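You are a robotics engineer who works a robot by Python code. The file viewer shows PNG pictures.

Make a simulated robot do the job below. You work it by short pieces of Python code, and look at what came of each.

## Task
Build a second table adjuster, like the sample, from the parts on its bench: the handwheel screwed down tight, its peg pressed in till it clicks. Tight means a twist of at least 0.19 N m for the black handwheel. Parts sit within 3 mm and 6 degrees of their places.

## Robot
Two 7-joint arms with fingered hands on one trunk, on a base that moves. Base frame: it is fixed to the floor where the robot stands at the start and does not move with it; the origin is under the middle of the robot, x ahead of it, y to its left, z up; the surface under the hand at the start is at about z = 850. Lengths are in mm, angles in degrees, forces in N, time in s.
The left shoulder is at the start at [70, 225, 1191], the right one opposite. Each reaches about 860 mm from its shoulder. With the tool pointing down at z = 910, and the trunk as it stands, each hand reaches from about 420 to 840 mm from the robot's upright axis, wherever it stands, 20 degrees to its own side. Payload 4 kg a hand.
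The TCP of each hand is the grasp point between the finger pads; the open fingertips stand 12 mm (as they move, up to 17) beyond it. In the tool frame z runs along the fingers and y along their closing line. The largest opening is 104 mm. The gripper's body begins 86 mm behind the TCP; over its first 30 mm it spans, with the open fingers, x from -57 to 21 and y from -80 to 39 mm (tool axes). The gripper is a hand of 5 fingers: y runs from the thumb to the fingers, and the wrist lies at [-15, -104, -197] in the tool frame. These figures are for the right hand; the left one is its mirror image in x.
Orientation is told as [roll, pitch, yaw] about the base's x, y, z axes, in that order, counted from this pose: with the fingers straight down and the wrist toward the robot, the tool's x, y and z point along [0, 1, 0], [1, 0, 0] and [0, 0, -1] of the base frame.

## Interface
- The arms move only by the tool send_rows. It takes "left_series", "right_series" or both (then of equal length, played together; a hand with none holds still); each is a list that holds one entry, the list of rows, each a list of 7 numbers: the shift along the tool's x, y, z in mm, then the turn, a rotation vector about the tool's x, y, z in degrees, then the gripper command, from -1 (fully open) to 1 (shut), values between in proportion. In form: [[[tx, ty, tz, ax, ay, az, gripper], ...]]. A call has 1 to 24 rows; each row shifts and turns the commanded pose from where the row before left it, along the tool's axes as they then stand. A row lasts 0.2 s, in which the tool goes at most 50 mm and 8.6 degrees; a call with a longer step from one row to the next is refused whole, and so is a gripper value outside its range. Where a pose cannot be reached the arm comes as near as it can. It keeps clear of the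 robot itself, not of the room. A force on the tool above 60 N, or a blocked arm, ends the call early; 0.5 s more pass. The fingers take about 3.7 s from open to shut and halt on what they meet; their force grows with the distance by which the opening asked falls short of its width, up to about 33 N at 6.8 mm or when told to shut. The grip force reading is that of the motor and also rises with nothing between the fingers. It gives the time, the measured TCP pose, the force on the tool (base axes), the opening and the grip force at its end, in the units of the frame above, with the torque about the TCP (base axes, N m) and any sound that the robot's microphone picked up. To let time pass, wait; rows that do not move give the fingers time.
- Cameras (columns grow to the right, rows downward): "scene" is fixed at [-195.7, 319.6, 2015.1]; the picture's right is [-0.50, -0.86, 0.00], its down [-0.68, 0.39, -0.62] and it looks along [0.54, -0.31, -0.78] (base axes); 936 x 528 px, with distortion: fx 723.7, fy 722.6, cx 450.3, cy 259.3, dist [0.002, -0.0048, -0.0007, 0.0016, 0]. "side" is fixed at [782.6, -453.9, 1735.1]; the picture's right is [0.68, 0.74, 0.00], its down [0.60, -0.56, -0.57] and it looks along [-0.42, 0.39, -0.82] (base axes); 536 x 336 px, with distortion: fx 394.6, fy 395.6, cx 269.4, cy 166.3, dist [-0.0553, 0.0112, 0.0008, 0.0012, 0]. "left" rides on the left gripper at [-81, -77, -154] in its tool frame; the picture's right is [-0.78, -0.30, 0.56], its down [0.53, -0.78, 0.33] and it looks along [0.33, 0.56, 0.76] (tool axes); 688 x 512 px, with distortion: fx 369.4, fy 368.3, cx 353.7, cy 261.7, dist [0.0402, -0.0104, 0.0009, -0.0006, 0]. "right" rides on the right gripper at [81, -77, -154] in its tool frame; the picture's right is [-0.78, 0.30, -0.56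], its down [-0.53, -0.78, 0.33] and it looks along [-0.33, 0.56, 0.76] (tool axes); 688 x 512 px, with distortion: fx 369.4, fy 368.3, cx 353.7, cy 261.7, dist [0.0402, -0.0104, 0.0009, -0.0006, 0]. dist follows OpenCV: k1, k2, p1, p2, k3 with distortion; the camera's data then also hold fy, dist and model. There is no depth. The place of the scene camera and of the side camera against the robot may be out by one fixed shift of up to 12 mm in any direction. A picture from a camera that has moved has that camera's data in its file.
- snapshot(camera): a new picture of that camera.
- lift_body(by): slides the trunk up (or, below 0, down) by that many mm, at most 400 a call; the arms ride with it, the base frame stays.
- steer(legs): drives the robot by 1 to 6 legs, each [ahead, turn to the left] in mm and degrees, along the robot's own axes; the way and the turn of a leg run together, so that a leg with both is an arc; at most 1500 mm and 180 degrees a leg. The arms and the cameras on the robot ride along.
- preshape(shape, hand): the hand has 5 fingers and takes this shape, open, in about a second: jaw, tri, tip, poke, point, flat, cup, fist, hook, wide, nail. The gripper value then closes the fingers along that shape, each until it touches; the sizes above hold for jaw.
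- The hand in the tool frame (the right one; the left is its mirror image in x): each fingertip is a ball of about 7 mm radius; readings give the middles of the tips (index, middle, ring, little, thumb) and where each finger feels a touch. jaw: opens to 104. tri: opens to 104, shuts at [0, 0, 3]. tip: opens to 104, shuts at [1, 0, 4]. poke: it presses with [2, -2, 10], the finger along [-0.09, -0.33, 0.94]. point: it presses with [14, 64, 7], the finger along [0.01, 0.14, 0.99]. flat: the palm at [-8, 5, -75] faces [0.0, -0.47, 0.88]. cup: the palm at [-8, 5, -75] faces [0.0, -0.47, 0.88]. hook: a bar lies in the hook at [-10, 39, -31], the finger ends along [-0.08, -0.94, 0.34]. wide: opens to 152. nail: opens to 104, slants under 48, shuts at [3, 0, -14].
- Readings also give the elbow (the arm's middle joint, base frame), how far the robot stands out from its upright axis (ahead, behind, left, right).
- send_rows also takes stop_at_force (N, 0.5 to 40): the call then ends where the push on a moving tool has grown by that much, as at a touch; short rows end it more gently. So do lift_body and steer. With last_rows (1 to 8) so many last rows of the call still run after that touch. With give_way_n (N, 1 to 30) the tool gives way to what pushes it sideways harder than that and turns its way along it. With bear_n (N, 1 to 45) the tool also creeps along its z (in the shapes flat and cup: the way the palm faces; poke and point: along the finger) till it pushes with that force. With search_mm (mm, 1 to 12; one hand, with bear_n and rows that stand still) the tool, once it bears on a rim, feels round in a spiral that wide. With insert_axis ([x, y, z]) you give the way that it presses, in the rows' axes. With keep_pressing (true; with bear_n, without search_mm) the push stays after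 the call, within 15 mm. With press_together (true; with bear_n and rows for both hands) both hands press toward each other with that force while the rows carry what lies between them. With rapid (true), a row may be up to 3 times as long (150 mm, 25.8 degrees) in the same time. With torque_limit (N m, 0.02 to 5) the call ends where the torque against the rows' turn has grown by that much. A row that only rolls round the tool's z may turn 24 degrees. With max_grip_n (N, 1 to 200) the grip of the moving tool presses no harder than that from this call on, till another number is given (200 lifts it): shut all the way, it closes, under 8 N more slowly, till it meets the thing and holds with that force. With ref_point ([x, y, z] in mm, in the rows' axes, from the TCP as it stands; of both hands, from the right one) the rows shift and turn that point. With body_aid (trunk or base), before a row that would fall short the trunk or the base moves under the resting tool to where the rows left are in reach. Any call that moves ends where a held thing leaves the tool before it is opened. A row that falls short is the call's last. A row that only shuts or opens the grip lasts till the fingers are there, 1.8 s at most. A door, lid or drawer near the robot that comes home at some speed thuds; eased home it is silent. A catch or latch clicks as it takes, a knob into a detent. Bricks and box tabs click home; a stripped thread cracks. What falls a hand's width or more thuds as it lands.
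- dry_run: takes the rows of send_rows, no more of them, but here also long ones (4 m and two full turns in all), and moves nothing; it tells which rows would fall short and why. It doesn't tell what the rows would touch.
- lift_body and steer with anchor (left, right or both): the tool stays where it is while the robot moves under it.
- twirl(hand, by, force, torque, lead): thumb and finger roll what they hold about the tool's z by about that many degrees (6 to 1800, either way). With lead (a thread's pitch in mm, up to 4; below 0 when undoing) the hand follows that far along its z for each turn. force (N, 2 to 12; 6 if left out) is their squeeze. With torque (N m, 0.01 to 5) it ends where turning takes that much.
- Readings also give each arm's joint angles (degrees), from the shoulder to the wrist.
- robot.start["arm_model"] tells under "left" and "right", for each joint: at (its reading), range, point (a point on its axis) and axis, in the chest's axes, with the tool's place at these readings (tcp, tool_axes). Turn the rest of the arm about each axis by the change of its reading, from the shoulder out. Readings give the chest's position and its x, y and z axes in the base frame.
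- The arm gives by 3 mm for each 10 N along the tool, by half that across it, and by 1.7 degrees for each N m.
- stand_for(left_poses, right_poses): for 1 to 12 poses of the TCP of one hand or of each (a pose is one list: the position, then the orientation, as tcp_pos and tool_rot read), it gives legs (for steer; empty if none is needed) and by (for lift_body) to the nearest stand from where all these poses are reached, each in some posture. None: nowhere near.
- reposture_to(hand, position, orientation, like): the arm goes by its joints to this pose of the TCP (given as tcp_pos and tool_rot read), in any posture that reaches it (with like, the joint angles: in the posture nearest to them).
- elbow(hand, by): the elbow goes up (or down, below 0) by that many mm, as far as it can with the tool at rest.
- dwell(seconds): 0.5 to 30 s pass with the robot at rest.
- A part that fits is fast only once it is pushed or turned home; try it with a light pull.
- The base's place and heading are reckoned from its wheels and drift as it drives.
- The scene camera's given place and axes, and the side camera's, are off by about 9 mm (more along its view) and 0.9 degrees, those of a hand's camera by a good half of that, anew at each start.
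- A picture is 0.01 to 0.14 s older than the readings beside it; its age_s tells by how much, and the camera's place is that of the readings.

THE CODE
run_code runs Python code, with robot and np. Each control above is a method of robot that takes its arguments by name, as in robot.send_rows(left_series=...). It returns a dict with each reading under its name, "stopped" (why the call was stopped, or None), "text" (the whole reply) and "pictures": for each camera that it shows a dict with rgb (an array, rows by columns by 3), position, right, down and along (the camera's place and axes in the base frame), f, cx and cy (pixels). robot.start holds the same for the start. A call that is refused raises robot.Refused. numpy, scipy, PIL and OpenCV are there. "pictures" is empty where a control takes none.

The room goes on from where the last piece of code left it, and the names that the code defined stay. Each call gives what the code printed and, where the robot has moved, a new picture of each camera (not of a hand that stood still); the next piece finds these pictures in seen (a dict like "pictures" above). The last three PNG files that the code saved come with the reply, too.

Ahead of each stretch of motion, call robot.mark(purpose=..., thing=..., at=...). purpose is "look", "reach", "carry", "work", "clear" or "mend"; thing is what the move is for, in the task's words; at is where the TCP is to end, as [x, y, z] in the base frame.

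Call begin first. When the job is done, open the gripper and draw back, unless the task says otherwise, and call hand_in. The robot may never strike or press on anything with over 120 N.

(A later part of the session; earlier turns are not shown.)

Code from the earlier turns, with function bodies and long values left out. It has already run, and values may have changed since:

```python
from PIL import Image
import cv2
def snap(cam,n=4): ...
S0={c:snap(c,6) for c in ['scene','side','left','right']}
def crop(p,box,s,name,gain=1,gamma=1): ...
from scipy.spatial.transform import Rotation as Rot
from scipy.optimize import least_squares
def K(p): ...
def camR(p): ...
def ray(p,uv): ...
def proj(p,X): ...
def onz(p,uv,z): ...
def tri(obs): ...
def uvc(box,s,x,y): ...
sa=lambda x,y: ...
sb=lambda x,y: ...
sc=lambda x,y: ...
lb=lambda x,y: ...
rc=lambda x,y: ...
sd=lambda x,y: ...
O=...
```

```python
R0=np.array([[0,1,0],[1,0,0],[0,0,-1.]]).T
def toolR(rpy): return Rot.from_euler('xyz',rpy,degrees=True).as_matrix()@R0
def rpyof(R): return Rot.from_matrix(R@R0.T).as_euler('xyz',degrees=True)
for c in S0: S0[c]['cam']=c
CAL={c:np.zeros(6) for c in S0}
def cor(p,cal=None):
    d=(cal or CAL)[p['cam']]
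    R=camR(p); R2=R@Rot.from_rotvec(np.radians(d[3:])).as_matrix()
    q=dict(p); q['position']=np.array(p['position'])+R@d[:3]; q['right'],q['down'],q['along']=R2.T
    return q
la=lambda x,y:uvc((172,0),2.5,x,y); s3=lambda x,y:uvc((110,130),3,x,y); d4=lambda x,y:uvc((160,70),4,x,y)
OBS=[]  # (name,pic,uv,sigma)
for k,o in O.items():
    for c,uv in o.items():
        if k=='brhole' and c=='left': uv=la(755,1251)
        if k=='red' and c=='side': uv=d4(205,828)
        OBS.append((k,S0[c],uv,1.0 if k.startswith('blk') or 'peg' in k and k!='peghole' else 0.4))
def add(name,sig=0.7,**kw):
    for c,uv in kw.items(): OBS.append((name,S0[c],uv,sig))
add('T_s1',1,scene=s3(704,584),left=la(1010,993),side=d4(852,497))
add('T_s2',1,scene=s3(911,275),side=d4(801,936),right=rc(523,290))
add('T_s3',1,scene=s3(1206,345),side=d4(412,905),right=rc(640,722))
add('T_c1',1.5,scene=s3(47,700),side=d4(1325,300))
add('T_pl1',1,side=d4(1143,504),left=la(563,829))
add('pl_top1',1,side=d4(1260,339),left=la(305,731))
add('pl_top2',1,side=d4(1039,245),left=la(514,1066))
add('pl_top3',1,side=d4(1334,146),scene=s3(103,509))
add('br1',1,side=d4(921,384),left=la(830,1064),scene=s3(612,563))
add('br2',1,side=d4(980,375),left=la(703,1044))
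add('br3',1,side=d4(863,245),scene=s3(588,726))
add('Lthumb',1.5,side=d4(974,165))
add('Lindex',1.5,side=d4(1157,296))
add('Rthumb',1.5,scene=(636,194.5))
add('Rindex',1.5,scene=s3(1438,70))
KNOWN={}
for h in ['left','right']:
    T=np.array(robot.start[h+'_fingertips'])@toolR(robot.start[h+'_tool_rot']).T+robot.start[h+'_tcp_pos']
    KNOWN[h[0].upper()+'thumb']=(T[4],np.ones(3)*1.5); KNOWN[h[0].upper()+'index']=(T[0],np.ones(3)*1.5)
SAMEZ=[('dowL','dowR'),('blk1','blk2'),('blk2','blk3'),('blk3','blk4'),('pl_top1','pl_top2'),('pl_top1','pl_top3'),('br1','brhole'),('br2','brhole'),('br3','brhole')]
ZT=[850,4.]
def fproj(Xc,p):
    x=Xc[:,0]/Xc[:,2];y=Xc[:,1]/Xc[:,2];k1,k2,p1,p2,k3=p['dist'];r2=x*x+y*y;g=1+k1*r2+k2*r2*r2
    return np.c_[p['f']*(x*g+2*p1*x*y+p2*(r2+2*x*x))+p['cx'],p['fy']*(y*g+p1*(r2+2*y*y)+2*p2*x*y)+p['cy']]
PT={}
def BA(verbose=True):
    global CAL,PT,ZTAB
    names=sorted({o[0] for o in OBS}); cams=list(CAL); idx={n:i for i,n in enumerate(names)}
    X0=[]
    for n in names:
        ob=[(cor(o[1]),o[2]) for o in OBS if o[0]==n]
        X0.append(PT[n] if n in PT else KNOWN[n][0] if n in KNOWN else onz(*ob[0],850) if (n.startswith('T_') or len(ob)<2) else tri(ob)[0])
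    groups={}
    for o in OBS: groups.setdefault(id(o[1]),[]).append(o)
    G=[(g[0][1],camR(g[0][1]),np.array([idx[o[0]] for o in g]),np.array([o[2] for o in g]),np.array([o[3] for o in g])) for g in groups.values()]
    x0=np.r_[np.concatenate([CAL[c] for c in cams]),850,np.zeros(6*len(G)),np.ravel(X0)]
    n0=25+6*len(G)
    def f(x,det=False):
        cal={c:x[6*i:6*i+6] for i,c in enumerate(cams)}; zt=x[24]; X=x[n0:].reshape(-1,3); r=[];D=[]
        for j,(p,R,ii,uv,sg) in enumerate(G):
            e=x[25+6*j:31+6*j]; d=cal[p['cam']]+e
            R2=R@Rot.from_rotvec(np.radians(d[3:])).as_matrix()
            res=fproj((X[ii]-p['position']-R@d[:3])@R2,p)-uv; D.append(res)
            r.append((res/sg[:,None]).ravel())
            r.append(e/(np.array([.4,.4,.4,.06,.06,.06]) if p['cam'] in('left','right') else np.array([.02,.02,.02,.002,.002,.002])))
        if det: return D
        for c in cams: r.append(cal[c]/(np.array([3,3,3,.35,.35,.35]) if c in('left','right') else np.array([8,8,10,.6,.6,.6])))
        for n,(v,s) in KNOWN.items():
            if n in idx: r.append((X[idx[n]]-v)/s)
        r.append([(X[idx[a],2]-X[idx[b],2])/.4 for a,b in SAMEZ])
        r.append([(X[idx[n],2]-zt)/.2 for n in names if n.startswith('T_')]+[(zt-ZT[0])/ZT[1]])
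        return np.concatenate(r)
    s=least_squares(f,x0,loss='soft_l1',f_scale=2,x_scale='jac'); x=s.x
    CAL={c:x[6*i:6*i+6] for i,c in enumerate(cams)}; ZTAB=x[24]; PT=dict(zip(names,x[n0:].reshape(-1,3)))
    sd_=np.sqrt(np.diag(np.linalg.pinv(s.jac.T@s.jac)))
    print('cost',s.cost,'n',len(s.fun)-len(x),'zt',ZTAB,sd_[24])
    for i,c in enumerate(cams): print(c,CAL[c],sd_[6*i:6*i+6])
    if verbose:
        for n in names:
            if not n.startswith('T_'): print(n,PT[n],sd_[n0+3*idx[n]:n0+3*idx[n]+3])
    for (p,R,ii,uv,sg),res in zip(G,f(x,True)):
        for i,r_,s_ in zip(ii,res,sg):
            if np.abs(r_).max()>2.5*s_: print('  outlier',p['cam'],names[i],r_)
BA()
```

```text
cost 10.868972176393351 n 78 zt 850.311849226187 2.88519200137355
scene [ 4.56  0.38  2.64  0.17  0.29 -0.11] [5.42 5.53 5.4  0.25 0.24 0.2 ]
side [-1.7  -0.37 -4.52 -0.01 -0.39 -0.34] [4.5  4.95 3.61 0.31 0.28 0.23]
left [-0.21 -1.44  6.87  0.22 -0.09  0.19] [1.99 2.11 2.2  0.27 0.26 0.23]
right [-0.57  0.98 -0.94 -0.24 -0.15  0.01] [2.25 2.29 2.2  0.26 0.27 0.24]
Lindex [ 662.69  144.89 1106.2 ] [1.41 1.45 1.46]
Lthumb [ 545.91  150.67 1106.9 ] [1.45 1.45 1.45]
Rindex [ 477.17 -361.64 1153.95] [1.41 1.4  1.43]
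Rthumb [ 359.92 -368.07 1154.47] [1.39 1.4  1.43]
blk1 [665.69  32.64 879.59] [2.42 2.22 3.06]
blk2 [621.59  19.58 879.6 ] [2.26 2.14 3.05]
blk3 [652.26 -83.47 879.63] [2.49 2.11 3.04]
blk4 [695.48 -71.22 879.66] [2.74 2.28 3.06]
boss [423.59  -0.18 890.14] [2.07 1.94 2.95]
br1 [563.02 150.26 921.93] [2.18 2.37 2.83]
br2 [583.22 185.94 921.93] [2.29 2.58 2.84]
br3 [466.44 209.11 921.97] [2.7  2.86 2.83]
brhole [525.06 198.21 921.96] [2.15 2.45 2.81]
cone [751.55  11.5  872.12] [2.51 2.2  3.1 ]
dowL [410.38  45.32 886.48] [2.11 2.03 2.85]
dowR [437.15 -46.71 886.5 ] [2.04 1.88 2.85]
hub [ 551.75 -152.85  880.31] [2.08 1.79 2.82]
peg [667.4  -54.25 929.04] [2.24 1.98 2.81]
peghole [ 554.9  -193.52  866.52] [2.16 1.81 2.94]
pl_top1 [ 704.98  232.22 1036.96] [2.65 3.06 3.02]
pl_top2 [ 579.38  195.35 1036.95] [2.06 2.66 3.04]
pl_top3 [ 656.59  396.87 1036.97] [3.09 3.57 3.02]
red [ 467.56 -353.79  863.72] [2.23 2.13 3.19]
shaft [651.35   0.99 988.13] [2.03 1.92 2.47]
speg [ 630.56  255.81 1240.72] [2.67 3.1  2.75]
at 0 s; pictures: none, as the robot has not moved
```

```python
from scipy.interpolate import PchipInterpolator, CubicSpline
ST=dict(robot.start)
def upd(r):
    for k,v in r.items(): ST[k]=v
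    return r
def pose(h): return np.array(ST[h+'_tcp_pos'],float),np.array(ST[h+'_tool_rot'],float)
G={'left':-1.,'right':-1.}
def gof(o): return float(np.clip(1-o/52.,-1,1))
def path(h,wps,n=None,g=None,gspan=(0,1),vmax=35,wmax=7,start=None):
    p0,r0=start if start is not None else pose(h)
    W=np.array([np.r_[p0,r0]]+[np.array(w,float) for w in wps])
    d=np.maximum(np.linalg.norm(np.diff(W[:,:3],axis=0),axis=1)/vmax,np.linalg.norm(np.diff(W[:,3:],axis=0),axis=1)/wmax)+1e-6
    s=np.r_[0,np.cumsum(d)]
    if n is None: n=int(min(24,max(2,np.ceil(s[-1]*1.35))))
    f=PchipInterpolator(s,W) if len(W)>2 else (lambda t: W[0]+(W[1]-W[0])*t/s[-1])
    u=np.linspace(0,1,n+1); e=0.45*u+0.55*(3*u**2-2*u**3)
    Q=[f(t) for t in e*s[-1]]; rows=[]
    g0=G[h]; g1=g0 if g is None else g
    for i in range(n):
        Ra,Rb=toolR(Q[i][3:]),toolR(Q[i+1][3:])
        k=np.clip(((i+1)/n-gspan[0])/(gspan[1]-gspan[0]),0,1)
        rows.append([*(Ra.T@(Q[i+1][:3]-Q[i][:3])),*np.degrees(Rot.from_matrix(Ra.T@Rb).as_rotvec()),g0+(g1-g0)*k])
    return [[float(x) for x in r] for r in rows]
def show(r,hs):
    print('t',r.get('clock'),'stopped:',r.get('stopped'))
    for h in hs: print(h,*[f"{k}={r.get(h+'_'+k)}" for k in ['tcp_pos','tool_rot','force','ft_torque','opening','gripper_force','joint angles']])
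    std=('left_tcp','right_tcp','left_tool','right_tool','left_force:','right_force:','left_ft','right_ft','left_open','right_open','left_grip','right_grip','left_joint','right_joint','left_elbow','right_elbow','left_shape','right_shape','trunk','robot x','stands','chest','clock','left_fingertips','right_fingertips')
    for l in r['text'].split('\n'):
        if not l.startswith(std): print('  |',l)
def send(left=None,right=None,**kw):
    a={}
    if left is not None: a['left_series']=[left]
    if right is not None: a['right_series']=[right]
    r=upd(robot.send_rows(**a,**kw))
    if left is not None: G['left']=left[-1][6]
    if right is not None: G['right']=right[-1][6]
    show(r,[h for h,x in (('left',left),('right',right)) if x is not None]); return r
def dry(h,rows): print(robot.dry_run(**{h+'_series':[rows]})['text'])
def longrows(h,wps):
    p,r=pose(h); Q=[np.r_[p,r]]+[np.array(w,float) for w in wps]; rows=[]
    for a,b in zip(Q[:-1],Q[1:]):
        Ra,Rb=toolR(a[3:]),toolR(b[3:]); rows.append([float(x) for x in [*(Ra.T@(b[:3]-a[:3])),*np.degrees(Rot.from_matrix(Ra.T@Rb).as_rotvec()),G[h]]])
    return rows
dry('left',longrows('left',[[540,165,1085,0,0,15],[490,190,1050,0,0,35],[500,205,980,0,0,58.6],[512,206,913,0,0,58.6],[490,190,970,0,0,55],[420,14,980,0,0,16],[420,14,940,0,0,16]]))
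dry('right',longrows('right',[[560,-150,1080,0,0,30],[651,1,1020,0,0,50],[651,1,970,0,0,50],[651,1,1030,0,0,50],[424,0,1090,0,0,16],[424,0,985,0,0,16]]))
```

```text
every row is in reach
left fingertips at the last pose, as now bent (base frame): [[477.0, 25.0, 938.0], [474.0, 42.0, 937.0], [470.0, 58.0, 941.0], [463.0, 72.0, 960.0], [363.0, -1.0, 939.0]]
right hand would fall short: row 2, 3, 4, 5, 6 (row 2: joint 1, 2 at its end (1 is at the shoulder); short by 97.0 mm and 10.0 degrees; another posture of the arm reaches the last pose; with body_aid the robot looks for a place from which the rows are in reach)
right fingertips at the last pose, as now bent (base frame): [[477.0, 22.0, 982.0], [483.0, 6.0, 981.0], [488.0, -10.0, 985.0], [490.0, -25.0, 1004.0], [367.0, -16.0, 983.0]]
at 0 s; pictures: scene, side
```

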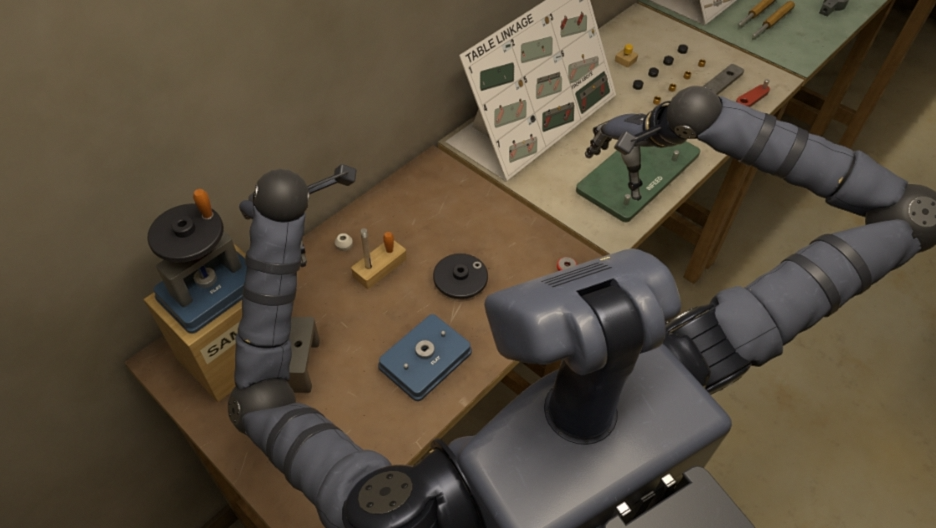

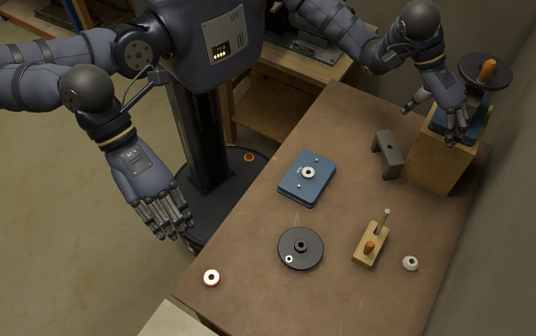

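```python
u16=np.array([np.cos(np.radians(16.2)),np.sin(np.radians(16.2)),0]); v16=np.array([-u16[1],u16[0],0])
PC=(PT['pl_top2']+PT['pl_top3'])/2; print(PC)
def sdbox(X,c,hu,hv,z0,z1):
    d=X-c; q=np.c_[np.abs(d@u16)-hu,np.abs(d@v16)-hv,np.abs(X[:,2]-(z0+z1)/2)-(z1-z0)/2]
    return np.linalg.norm(np.maximum(q,0),axis=1)+np.minimum(q.max(1),0)
def sdcyl(X,c,r,z0,z1):
    q=np.c_[np.linalg.norm((X-c)[:,:2],axis=1)-r,np.abs(X[:,2]-(z0+z1)/2)-(z1-z0)/2]
    return np.linalg.norm(np.maximum(q,0),axis=1)+np.minimum(q.max(1),0)
def sdsample(X): return np.min([sdbox(X,PC,66,87,850,1037),sdbox(X,PC,55,76,1037,1064),sdbox(X,PC,20,58,1060,1136),sdcyl(X,PC,56,1172,1242)],0)
def handpts(op):
    yy=op/2+22
    a=[[x,y,z] for x in np.linspace(-24,58,6) for y in np.linspace(-yy+6,yy,6) for z in np.linspace(-60,11,4)]
    a+=[[x,y,z] for x in np.linspace(-24,58,6) for y in np.linspace(-80,45,6) for z in (-86,-116)]
    a+=[[x,y,z] for x in np.linspace(-30,60,4) for y in np.linspace(-150,-20,6) for z in (-150,-200,-240)]
    return np.array(a)
def poses_of(h,rows):
    p,r=pose(h);R=toolR(r);out=[]
    for w in rows:
        p=p+R@np.array(w[:3]);R=R@Rot.from_rotvec(np.radians(w[3:6])).as_matrix();out.append((p,R,52*(1-w[6])))
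    return out
rows=path('left',[[535,155,1090,0,0,12],[492,190,1045,0,0,38]],g=gof(60))
for p,R,o in poses_of('left',rows): print(p,rpyof(R),round(o),sdsample(handpts(o)@R.T+p).min().round(1))
def fakecam(h,p,rpy):
    q=dict(S0[h]); Rs=toolR(robot.start[h+'_tool_rot']); R=toolR(rpy)@Rs.T
    q['position']=np.array(p)+R@(S0[h]['position']-robot.start[h+'_tcp_pos'])
    for k in('right','down','along'): q[k]=R@S0[h][k]
    return q
print(proj(fakecam('left',[492,190,1045],[0,0,38]),[[PC[0],PC[1],z] for z in (1063,1135,1174,1200)]))
for p in ([525,198,913],[512,206,913],[508,208.5,913]):
    print(p,[sdsample(handpts(o)@toolR([0,0,58.6]).T+p).min().round(1) for o in (40,52,60)])
```

```text
[ 617.99  296.11 1036.96]
[ 586.08  150.99 1104.8 ] [0.07 0.07 2.51] 98 26.5
[ 560.08  152.28 1098.88] [0.03 0.03 6.4 ] 93 18.5
[ 536.77  154.71 1090.93] [ 0.    0.   11.42] 88 15.9
[ 520.67  158.95 1081.37] [ 0.    0.   17.26] 82 15.7
[ 506.79  166.19 1070.93] [ 0.    0.   23.41] 76 28.9
[ 497.36  175.06 1060.54] [ 0.    0.   29.35] 71 26.1
[ 492.92  183.65 1051.44] [ 0.    0.   34.45] 66 26.2
[ 492.  190. 1045.] [ 0.  0. 38.] 60 27.4
[[266.7  126.3 ]
 [171.48  46.5 ]
 [ 94.02 -18.4 ]
 [ 26.04 -75.15]]
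[525, 198, 913] [np.float64(1.3), np.float64(-1.0), np.float64(-3.9)]
[512, 206, 913] [np.float64(11.5), np.float64(9.3), np.float64(6.3)]
[508, 208.5, 913] [np.float64(14.6), np.float64(12.4), np.float64(9.5)]
at 0 s; pictures: none, as the robot has not moved
```

```python
for w in ([505,165,1070,23],[497,175,1060,29],[495,180,1050,27],[495,175,1060,22],[497,180,1060,26]):
    fc=fakecam('left',w[:3],[0,0,w[3]]); d=np.r_[PC[:2],1174]-fc['position']
    print(w,proj(fc,[[PC[0],PC[1],z] for z in (1135,1174,1200)]+[PT['brhole'],PT['shaft'],PT['cone']]).round().tolist(),np.degrees(np.arctan2(d[2],np.hypot(*d[:2]))).round())
```

```text
[505, 165, 1070, 23] [[142.0, 160.0], [74.0, 122.0], [16.0, 91.0], [418.0, 342.0], [679.0, 80.0], [619.0, 93.0]] -10.0
[497, 175, 1060, 29] [[154.0, 113.0], [83.0, 66.0], [23.0, 26.0], [427.0, 327.0], [753.0, 59.0], [673.0, 76.0]] -8.0
[495, 180, 1050, 27] [[137.0, 104.0], [61.0, 54.0], [-5.0, 11.0], [427.0, 323.0], [753.0, 32.0], [667.0, 62.0]] -6.0
[495, 175, 1060, 22] [[136.0, 137.0], [64.0, 95.0], [2.0, 59.0], [423.0, 328.0], [691.0, 44.0], [623.0, 73.0]] -8.0
[497, 180, 1060, 26] [[150.0, 121.0], [78.0, 76.0], [17.0, 37.0], [431.0, 328.0], [740.0, 48.0], [659.0, 72.0]] -8.0
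at 0 s; pictures: none, as the robot has not moved
```

```python
robot.mark(purpose='reach',thing='bridge',at=[512,206,913])
rows=path('left',[[535,155,1092,0,0,11],[502,172,1066,0,0,24]],g=gof(76))
print([sdsample(handpts(o)@R.T+p).min().round(1) for p,R,o in poses_of('left',rows)])
r=send(left=rows)
def snap(cam,n=4):
    ims=[]
    for i in range(n):
        r=robot.snapshot(camera=cam)
        p=r['pictures'][cam]; ims.append(p['rgb'].astype(float))
    p=dict(p); p['rgb']=np.clip(np.mean(ims,0)+.5,0,255).astype(np.uint8); p['f32']=np.mean(ims,0); p['cam']=cam
    p['st']={k:v for k,v in {**ST,**r}.items() if k not in('pictures',)}
    return p
S1={c:snap(c) for c in ['left','scene','side']}
crop(S1['left'],(0,0,688,512),2,'a.png',1.3,0.8)
crop(S1['left'],(20,60,220,240),6,'b.png',1.3,0.7)
crop(S1['side'],(420,40,530,160),9,'c.png',1.3,0.7)
```

```text
[np.float64(27.1), np.float64(19.9), np.float64(18.1), np.float64(15.0), np.float64(26.0), np.float64(26.6)]
t 1.7 stopped: None
left tcp_pos=[501.5, 173.0, 1067.9] tool_rot=[-0.2, -0.3, 23.8] force=[-0.8, -0.2, -0.2] ft_torque=[0.01, 0.02, -0.02] opening=65.5 gripper_force=0.1 joint angles=[79.1, 40.7, -63.0, 122.0, 53.1, -114.9, 87.6]
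  | left joints allow a turn about the tool's z of: [240.0, -110.0]
at 2 s; pictures: scene, left, side, a.png, b.png, c.png
```

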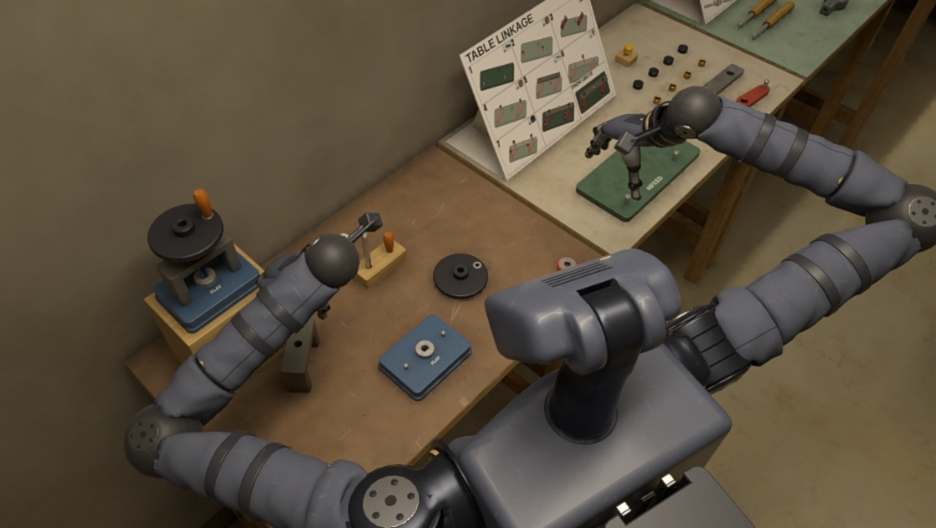

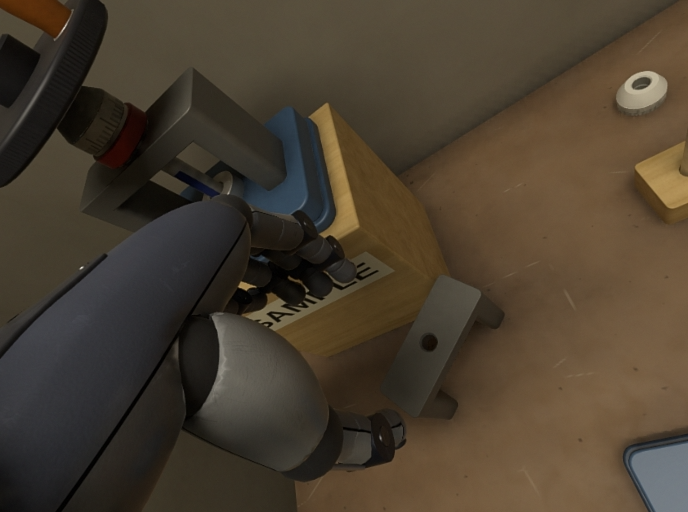

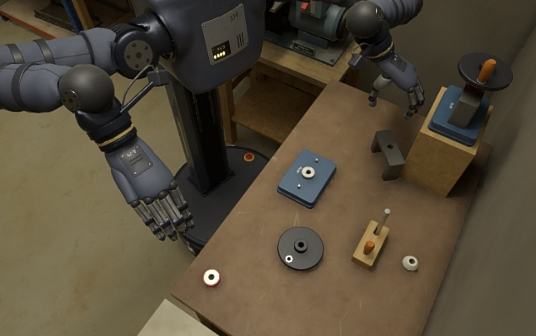

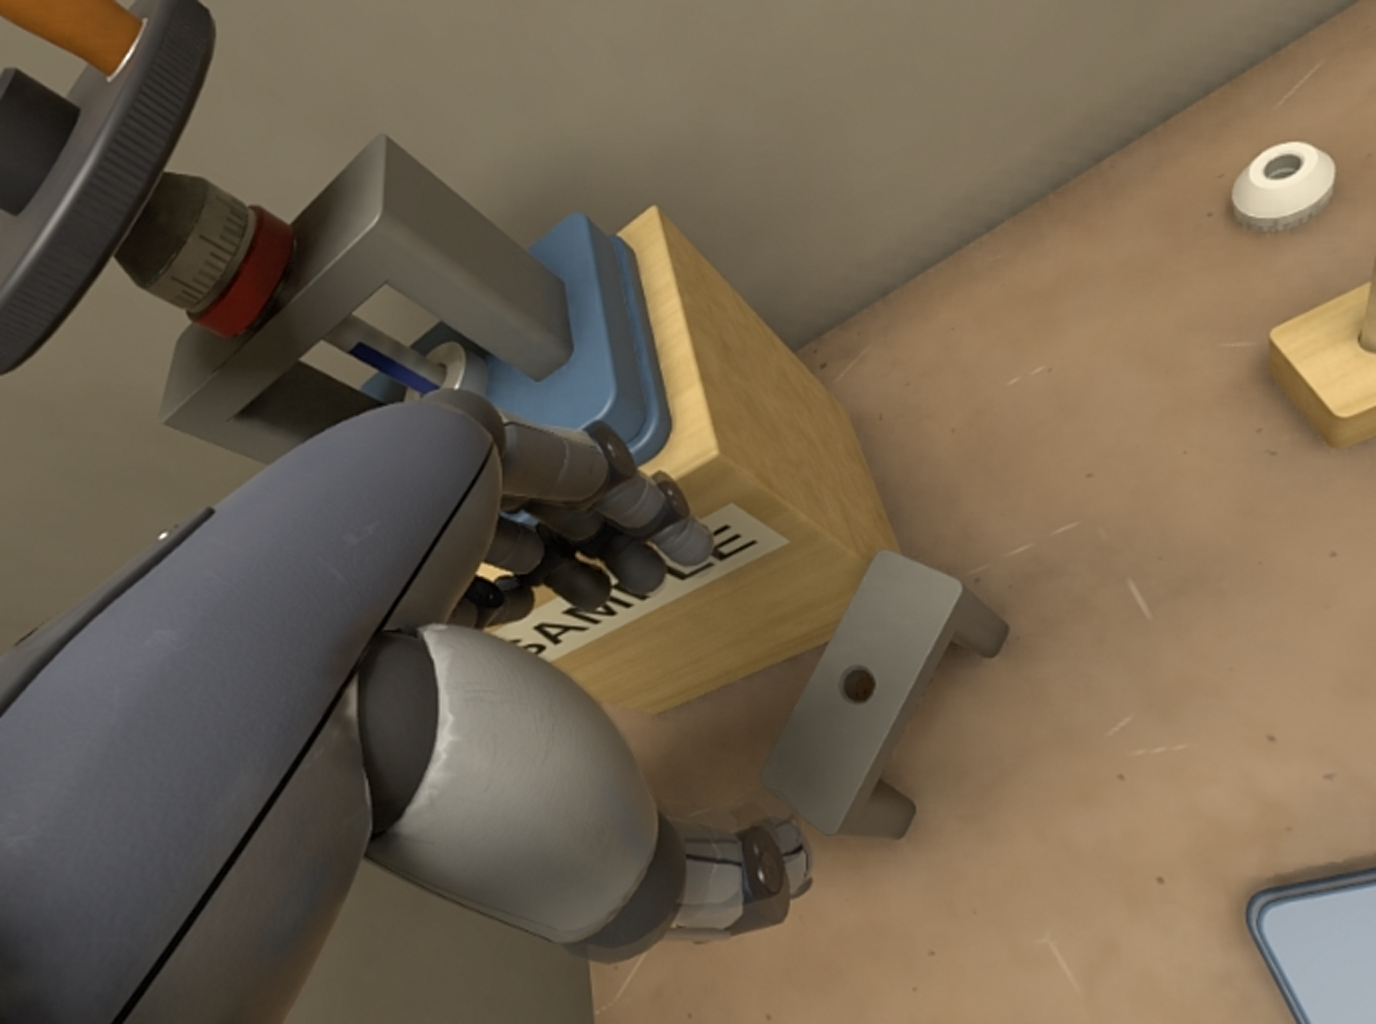

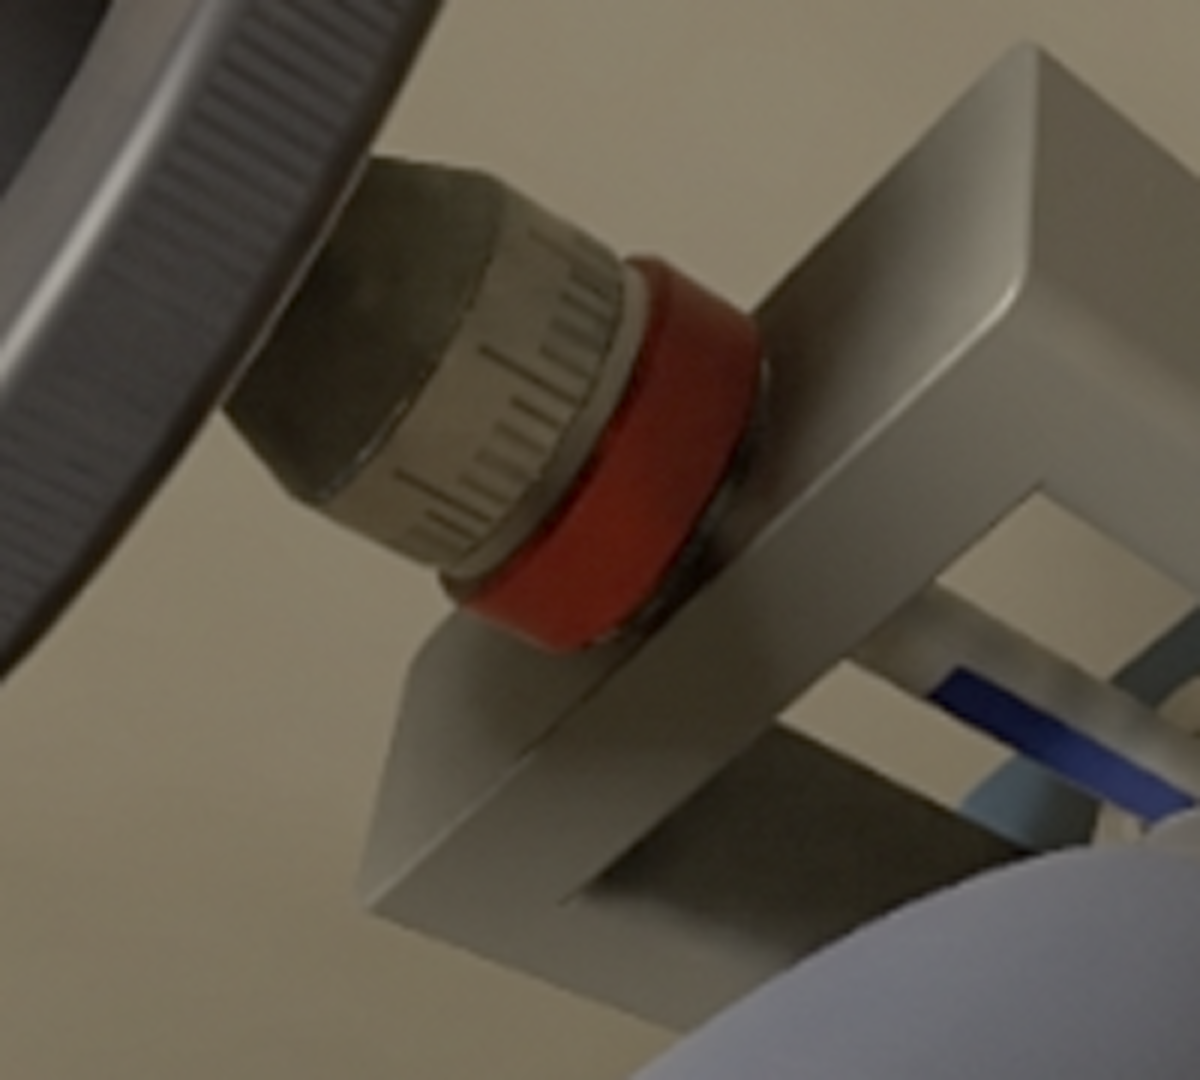

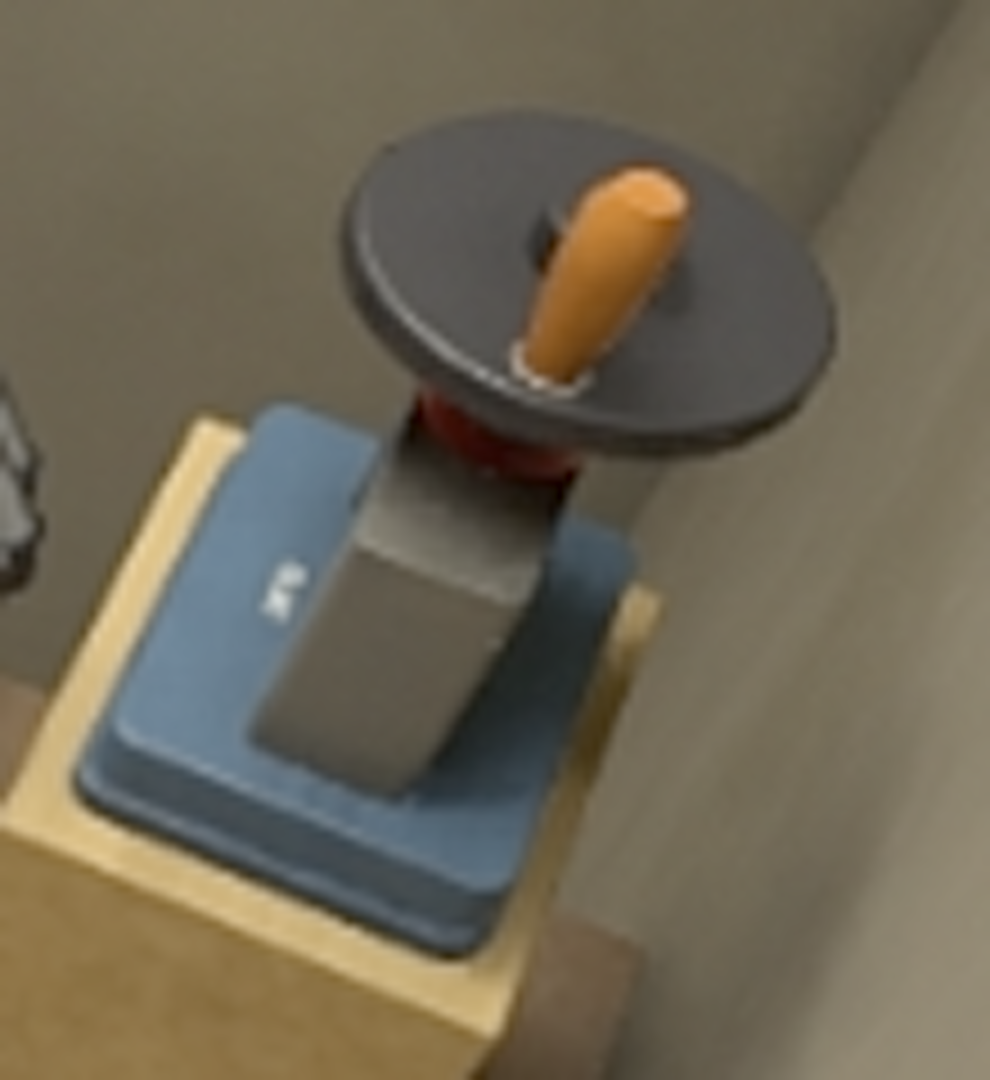

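```python
r=robot.snapshot(camera='left'); print(r['text']); print(r.keys())
S1={c:snap(c) for c in ['left','scene','side']}
def over(p,box,s,name,pts=None,lines=None,gain=1.3,gamma=0.8):
    a=crop(p,box,s,name,gain,gamma).copy(); q=cor(p)
    tf=lambda X:(np.atleast_2d(proj(q,X))-box[:2]+.5)*s-.5
    for n,X in (pts or {}).items():
        if (np.array(X)-q['position'])@q['along']<30: continue
        u=tf(X)[0]
        if 0<=u[0]<a.shape[1] and 0<=u[1]<a.shape[0]:
            cv2.drawMarker(a,tuple(np.round(u).astype(int).tolist()),(0,255,0),cv2.MARKER_CROSS,9,1); cv2.putText(a,n,(int(u[0])+5,int(u[1])-5),0,0.4,(0,255,0),1)
    for L in lines or []:
        cv2.polylines(a,[np.round(tf(L)*16).astype(np.int32)],False,(0,255,255),1,cv2.LINE_AA,4)
    Image.fromarray(a).save(name); return a
over(S1['left'],(370,230,688,512),4,'a.png',PT)
over(S1['left'],(300,0,688,260),4,'b.png',PT)
over(S1['scene'],(130,170,370,410),5,'c.png',PT)
```

```text
taken
dict_keys(['stopped', 'text', 'taken', 'pictures'])
at 2 s; pictures: a.png, b.png, c.png
```

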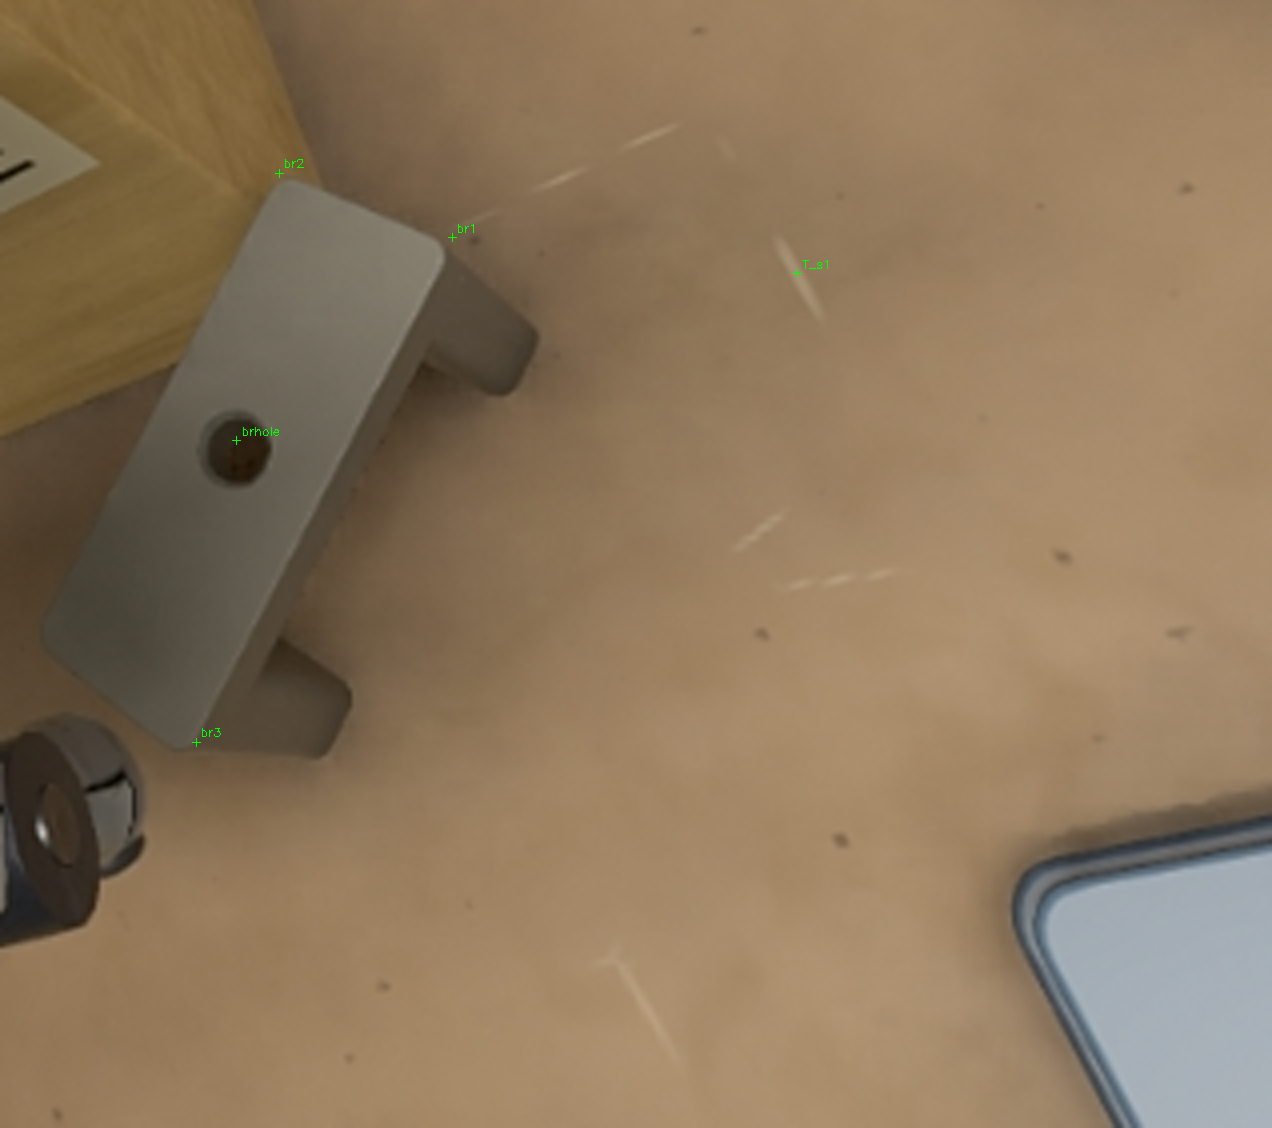

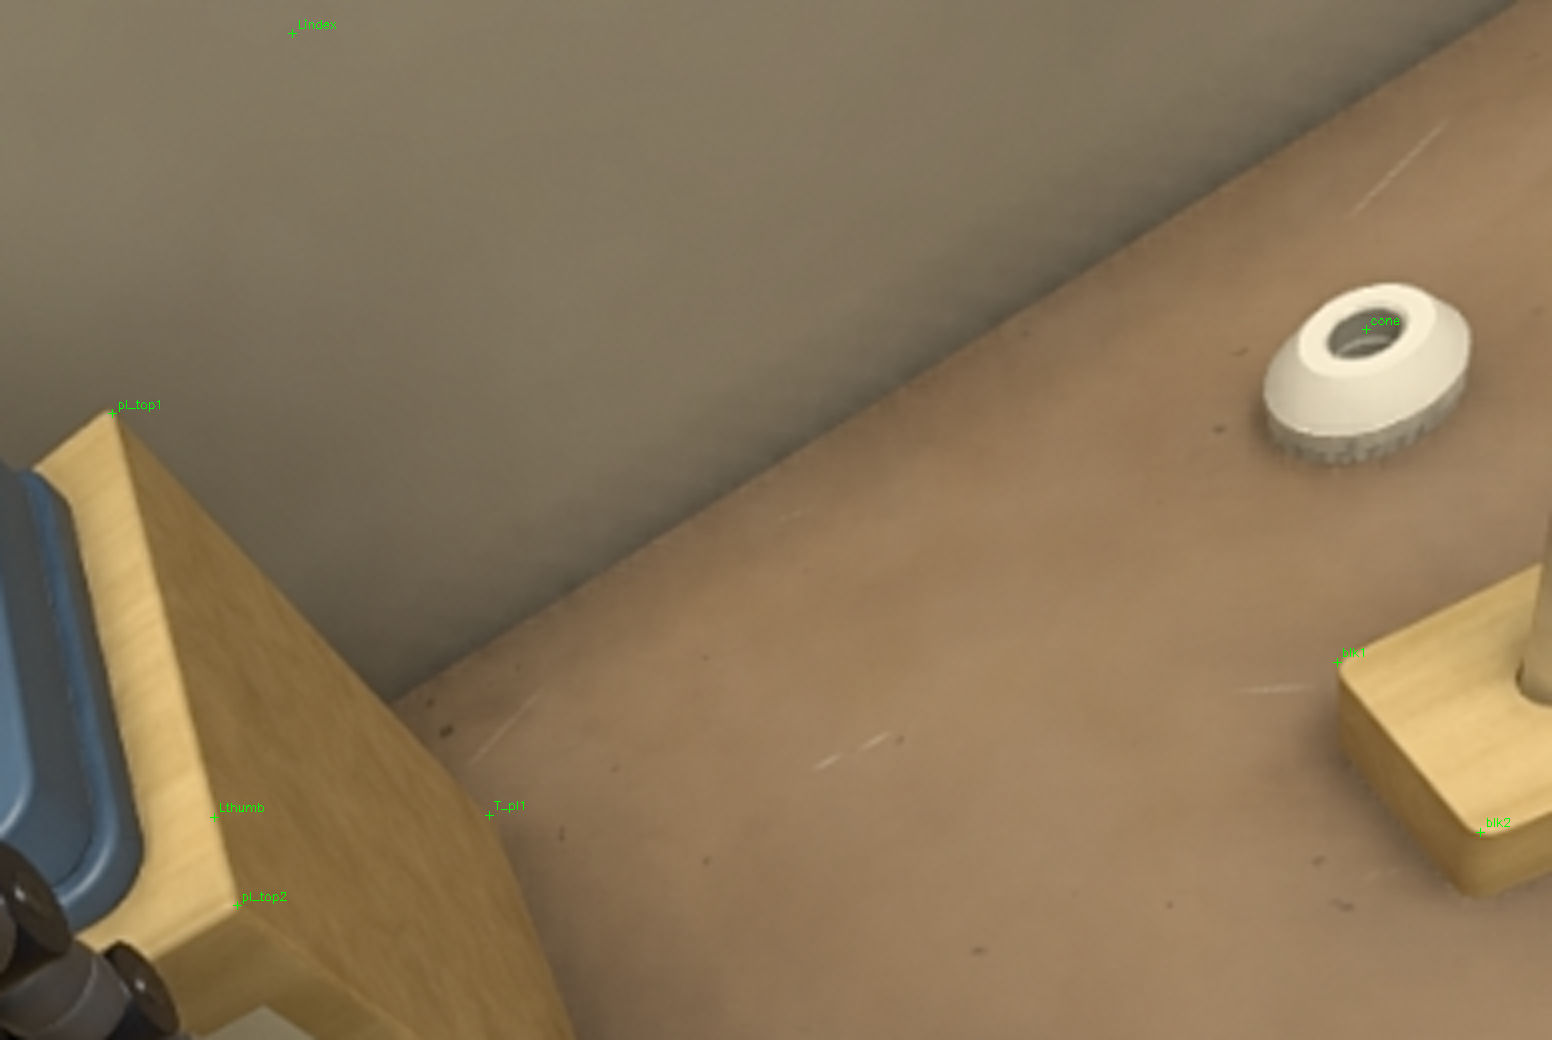

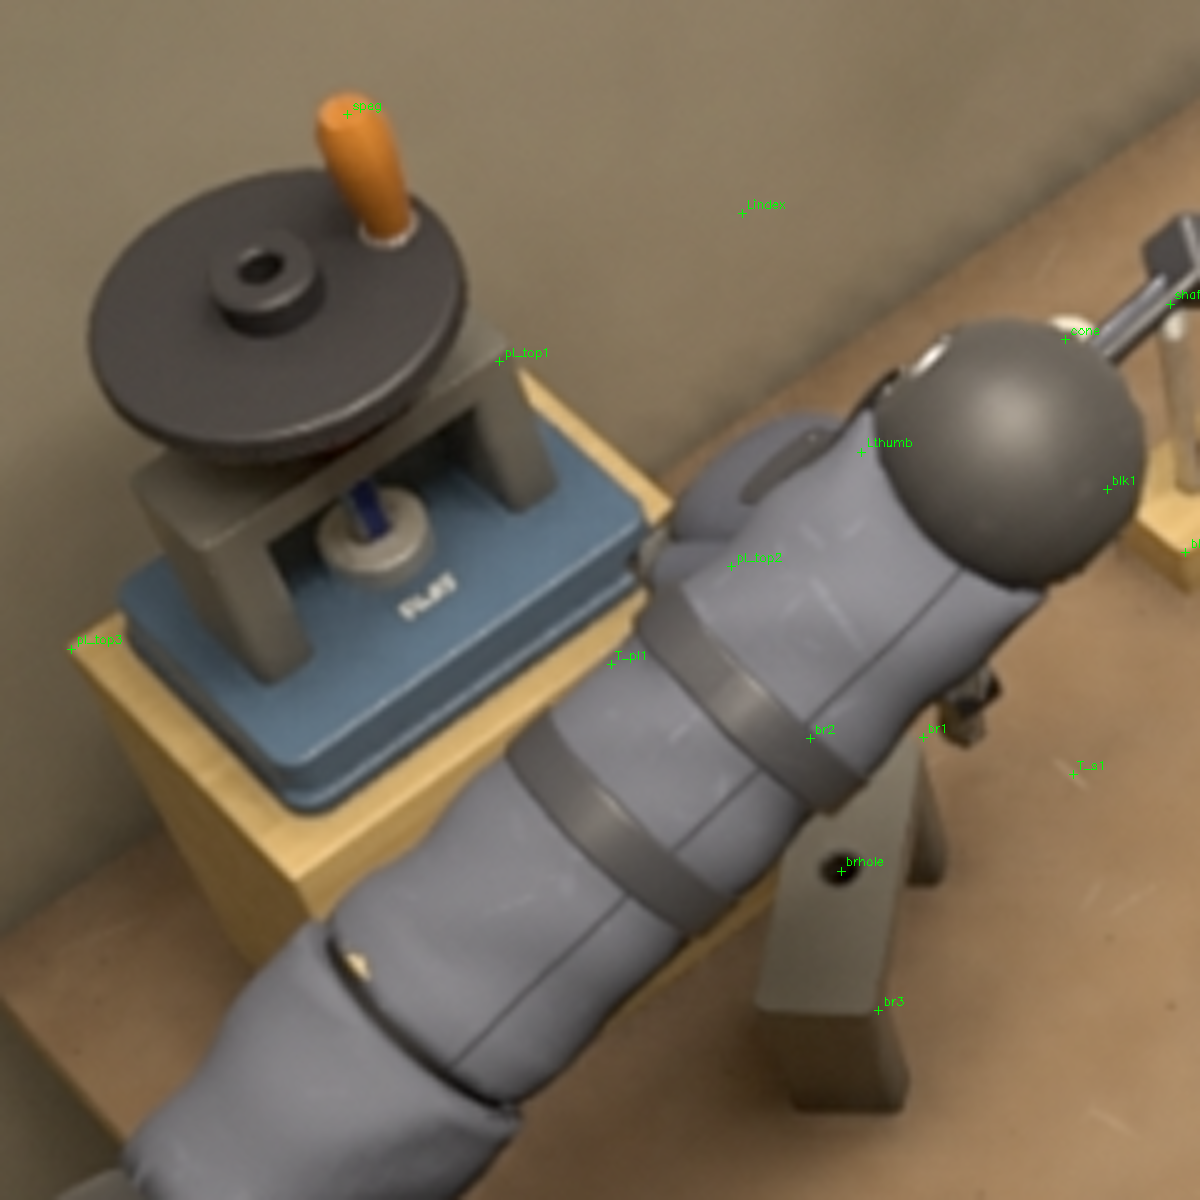

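```python
from scipy import ndimage as ndi
def specks(p,thr=0.035):
    a=p['f32'].astype(np.float32); g=a.mean(2); b=cv2.GaussianBlur(a,(0,0),1.5)
    rg=b[...,0]/(b[...,1]+1e-3); gb=b[...,1]/(b[...,2]+1e-3)
    m=(rg>1.17)&(rg<1.45)&(gb>1.2)&(gb<1.62)&(g>30)
    m=ndi.binary_erosion(m,iterations=5,border_value=0)
    d=1-cv2.GaussianBlur(g,(0,0),0.9)/cv2.medianBlur(np.clip(g*1.5,0,255).astype(np.uint8),13).astype(np.float32).clip(1)*1.5
    pk=(d==ndi.maximum_filter(d,9))&(d>thr)&m; out=[]
    for y,x in zip(*np.nonzero(pk)):
        w=np.clip(d[y-4:y+5,x-4:x+5]-0.45*d[y,x],0,None); yy,xx=np.mgrid[-4:5,-4:5]
        if w[0].any() or w[-1].any() or w[:,0].any() or w[:,-1].any(): continue
        out.append((x+(w*xx).sum()/w.sum(),y+(w*yy).sum()/w.sum()))
    return out
VIEWS=[S0['left'],S0['right'],S1['left']]
def tie(tol=4,maxn=70):
    global OBS
    OBS=[o for o in OBS if not o[0].startswith('T_a')]
    for k in [k for k in PT if k.startswith('T_a')]: del PT[k]
    C=[]
    for p in VIEWS:
        if 'sp' not in p: p['sp']=specks(p)
        q=cor(p)
        for uv in p['sp']:
            X=onz(q,uv,ZTAB)
            best=min(C,key=lambda c:np.linalg.norm(c['X']-X),default=None)
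            if best is not None and np.linalg.norm(best['X']-X)<tol and all(o[0] is not p for o in best['o']):
                best['o'].append((p,uv)); best['X']+=(X-best['X'])/len(best['o'])
            else: C.append(dict(X=X,o=[(p,uv)]))
    C=sorted([c for c in C if len(c['o'])>1],key=lambda c:-len(c['o']))[:maxn]
    for i,c in enumerate(C):
        PT['T_a%d'%i]=c['X']
        for p,uv in c['o']: OBS.append(('T_a%d'%i,p,uv,0.3))
    print('specks',[len(p['sp']) for p in VIEWS],'ties',len(C),[sum(any(o[0] is p for o in c['o']) for c in C) for p in VIEWS])
a1=lambda x,y:uvc((370,230),4,x,y); b1=lambda x,y:uvc((300,0),4,x,y)
for n,uv,s in [('brhole',a1(235,449),.4),('cone',b1(1366,334),.4),('blk1',b1(1337,667),1),('blk2',b1(1480,835),1),('pl_top1',b1(111,408),.7),('pl_top2',b1(239,905),.7),('T_s1',a1(799,278),.7)]: OBS.append((n,S1['left'],uv,s))
tie(5); BA()
```

```text
specks [31, 35, 26] ties 20 [20, 7, 13]
cost 17.361217339177173 n 132 zt 850.5572718640057 2.7793025950763877
scene [ 4.74 -0.58  3.68  0.15  0.31 -0.13] [5.31 5.18 5.06 0.22 0.23 0.19]
side [-2.06 -0.22 -4.45 -0.04 -0.41 -0.34] [4.38 4.78 3.45 0.29 0.27 0.22]
left [ 0.93 -3.1   7.39  0.14 -0.07  0.28] [1.74 1.64 1.91 0.18 0.21 0.2 ]
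right [-0.1   1.47 -0.97 -0.2  -0.1  -0.03] [2.05 1.99 2.04 0.2  0.22 0.21]
Lindex [ 662.63  144.77 1106.1 ] [1.4  1.44 1.45]
Lthumb [ 545.89  150.57 1106.81] [1.45 1.46 1.44]
Rindex [ 477.16 -361.75 1154.03] [1.4  1.39 1.43]
Rthumb [ 359.93 -368.19 1154.58] [1.38 1.4  1.43]
blk1 [665.5   31.77 879.62] [1.87 1.69 2.88]
blk2 [621.74  18.72 879.64] [1.69 1.6  2.87]
blk3 [652.22 -84.24 879.67] [2.02 1.71 2.87]
blk4 [695.48 -71.94 879.7 ] [2.25 1.88 2.89]
boss [423.71  -1.17 890.12] [1.6  1.57 2.81]
br1 [563.29 149.1  921.5 ] [1.69 1.98 2.66]
br2 [583.48 184.77 921.5 ] [1.81 2.2  2.67]
br3 [466.63 208.06 921.55] [2.36 2.54 2.67]
brhole [525.17 197.26 921.53] [1.65 2.06 2.64]
cone [751.39  10.56 871.6 ] [1.99 1.74 2.83]
dowL [410.5   44.31 886.45] [1.65 1.66 2.71]
dowR [437.26 -47.67 886.47] [1.56 1.51 2.7 ]
hub [ 551.76 -153.67  880.34] [1.56 1.38 2.7 ]
peg [667.31 -55.02 929.2 ] [1.73 1.54 2.58]
peghole [ 554.95 -194.35  866.55] [1.63 1.41 2.81]
pl_top1 [ 704.57  229.2  1038.65] [2.24 2.51 2.53]
pl_top2 [ 579.59  192.48 1038.64] [1.7  2.2  2.54]
pl_top3 [ 655.66  395.34 1038.62] [2.79 3.19 2.55]
red [ 467.7  -354.7   863.74] [1.76 1.8  3.05]
shaft [651.42  -0.03 988.23] [1.58 1.51 2.37]
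speg [ 630.47  254.8  1240.59] [2.53 2.81 2.67]
at 2 s; pictures: none, as the robot has not moved
```

```python
def circ(c,r,a0=0,a1=360,n=48):
    t=np.radians(np.linspace(a0,a1,n)); return np.array(c,float)+np.c_[r*np.cos(t),r*np.sin(t),0*t]
def seg(a,b,n=16): return np.linspace(np.array(a,float),np.array(b,float),n)
def dirv(a): return np.array([np.cos(np.radians(a)),np.sin(np.radians(a)),0])
def rect(c,ang,L,W,m=0):
    u,v=dirv(ang),dirv(ang+90); c=np.array(c,float)
    return [seg(c-u*(L/2-m)+s*v*W/2,c+u*(L/2-m)+s*v*W/2) for s in(-1,1)]+[seg(c-v*(W/2-m)+s*u*L/2,c+v*(W/2-m)+s*u*L/2) for s in(-1,1)]
def edgefit(model,x0,ranges=(4,2.5,1.5),prior=None,ming=2.0):
    # model(x) -> list of (picture, Nx3 curve)
    x=np.array(x0,float); Q={}
    def pr(p,C):
        if id(p) not in Q: q=cor(p); Q[id(p)]=(q,camR(q))
        q,R=Q[id(p)]; return fproj((C-q['position'])@R,q)
    for rg in ranges:
        T=[]
        for p,C in model(x):
            uv=pr(p,C); t=np.gradient(uv,axis=0); nn=np.c_[-t[:,1],t[:,0]]; nn/=np.linalg.norm(nn,axis=1)[:,None]
            s=np.arange(-rg-1,rg+1.01,.1); P_=uv[:,None]+nn[:,None]*s[None,:,None]
            I=cv2.remap(p['f32'].astype(np.float32),P_[...,0].astype(np.float32),P_[...,1].astype(np.float32),cv2.INTER_CUBIC,borderMode=cv2.BORDER_REPLICATE)
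            g=np.linalg.norm(ndi.gaussian_filter1d(I,5,axis=1,order=1,mode='nearest'),axis=2)*10
            g=g[:,10:-10]; k=g.argmax(1); w=(g.max(1)>ming)&(k>0)&(k<g.shape[1]-1)&(uv[:,0]>1)&(uv[:,1]>1)&(uv[:,0]<p['rgb'].shape[1]-2)&(uv[:,1]<p['rgb'].shape[0]-2)
            T.append((uv+nn*s[10:-10][k][:,None],nn,w))
        def f(x):
            r=[(((pr(p,C)-e)*nn).sum(1))[w] for (p,C),(e,nn,w) in zip(model(x),T)]
            if prior is not None: r.append((x-np.array(x0))/np.array(prior)*0.3)
            return np.concatenate(r)
        s_=least_squares(f,x,loss='cauchy',f_scale=.4); x=s_.x
    print('fit',x,'mad',np.median(np.abs(s_.fun)).round(2),'n',len(s_.fun)); return x
mb=lambda x:[(S1['left'],c) for c in rect([x[0],x[1],921.5],x[2],x[3],x[4],5)]
xb=edgefit(mb,[525.2,197.3,-31.4,116,40])
over(S1['left'],(370,260,520,430),6,'a.png',None,rect([xb[0],xb[1],921.5],*xb[2:])+rect([xb[0],xb[1],850.5],*xb[2:])+[circ([xb[0],xb[1],921.5],7)])
# base
ms=lambda x:[(p,c) for p in (S1['scene'],S1['side']) for c in rect([x[0],x[1],x[5]],x[2],x[3],x[4],10)]+[(S1['left'],c) for c in rect([x[0],x[1],x[5]],x[2],x[3],x[4],10)]
xs=edgefit(ms,[423.7,-1.2,106.2,146,106,876],ranges=(2.5,1.5,1))
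L=rect([xs[0],xs[1],xs[5]],*xs[2:5])+[circ(PT['boss'],17),circ(PT['boss'],6.5),circ(PT['dowL'],4),circ(PT['dowR'],4)]
over(S1['scene'],(370,305,480,410),9,'b.png',None,L); over(S1['side'],(270,140,345,215),12,'c.png',None,L);
```

```text
fit [524.38 197.49 -31.93 115.52  41.56] mad 0.1 n 64
fit [423.64  -1.27 106.04 142.96 103.12 876.92] mad 0.12 n 131
at 2 s; pictures: a.png, b.png, c.png
```

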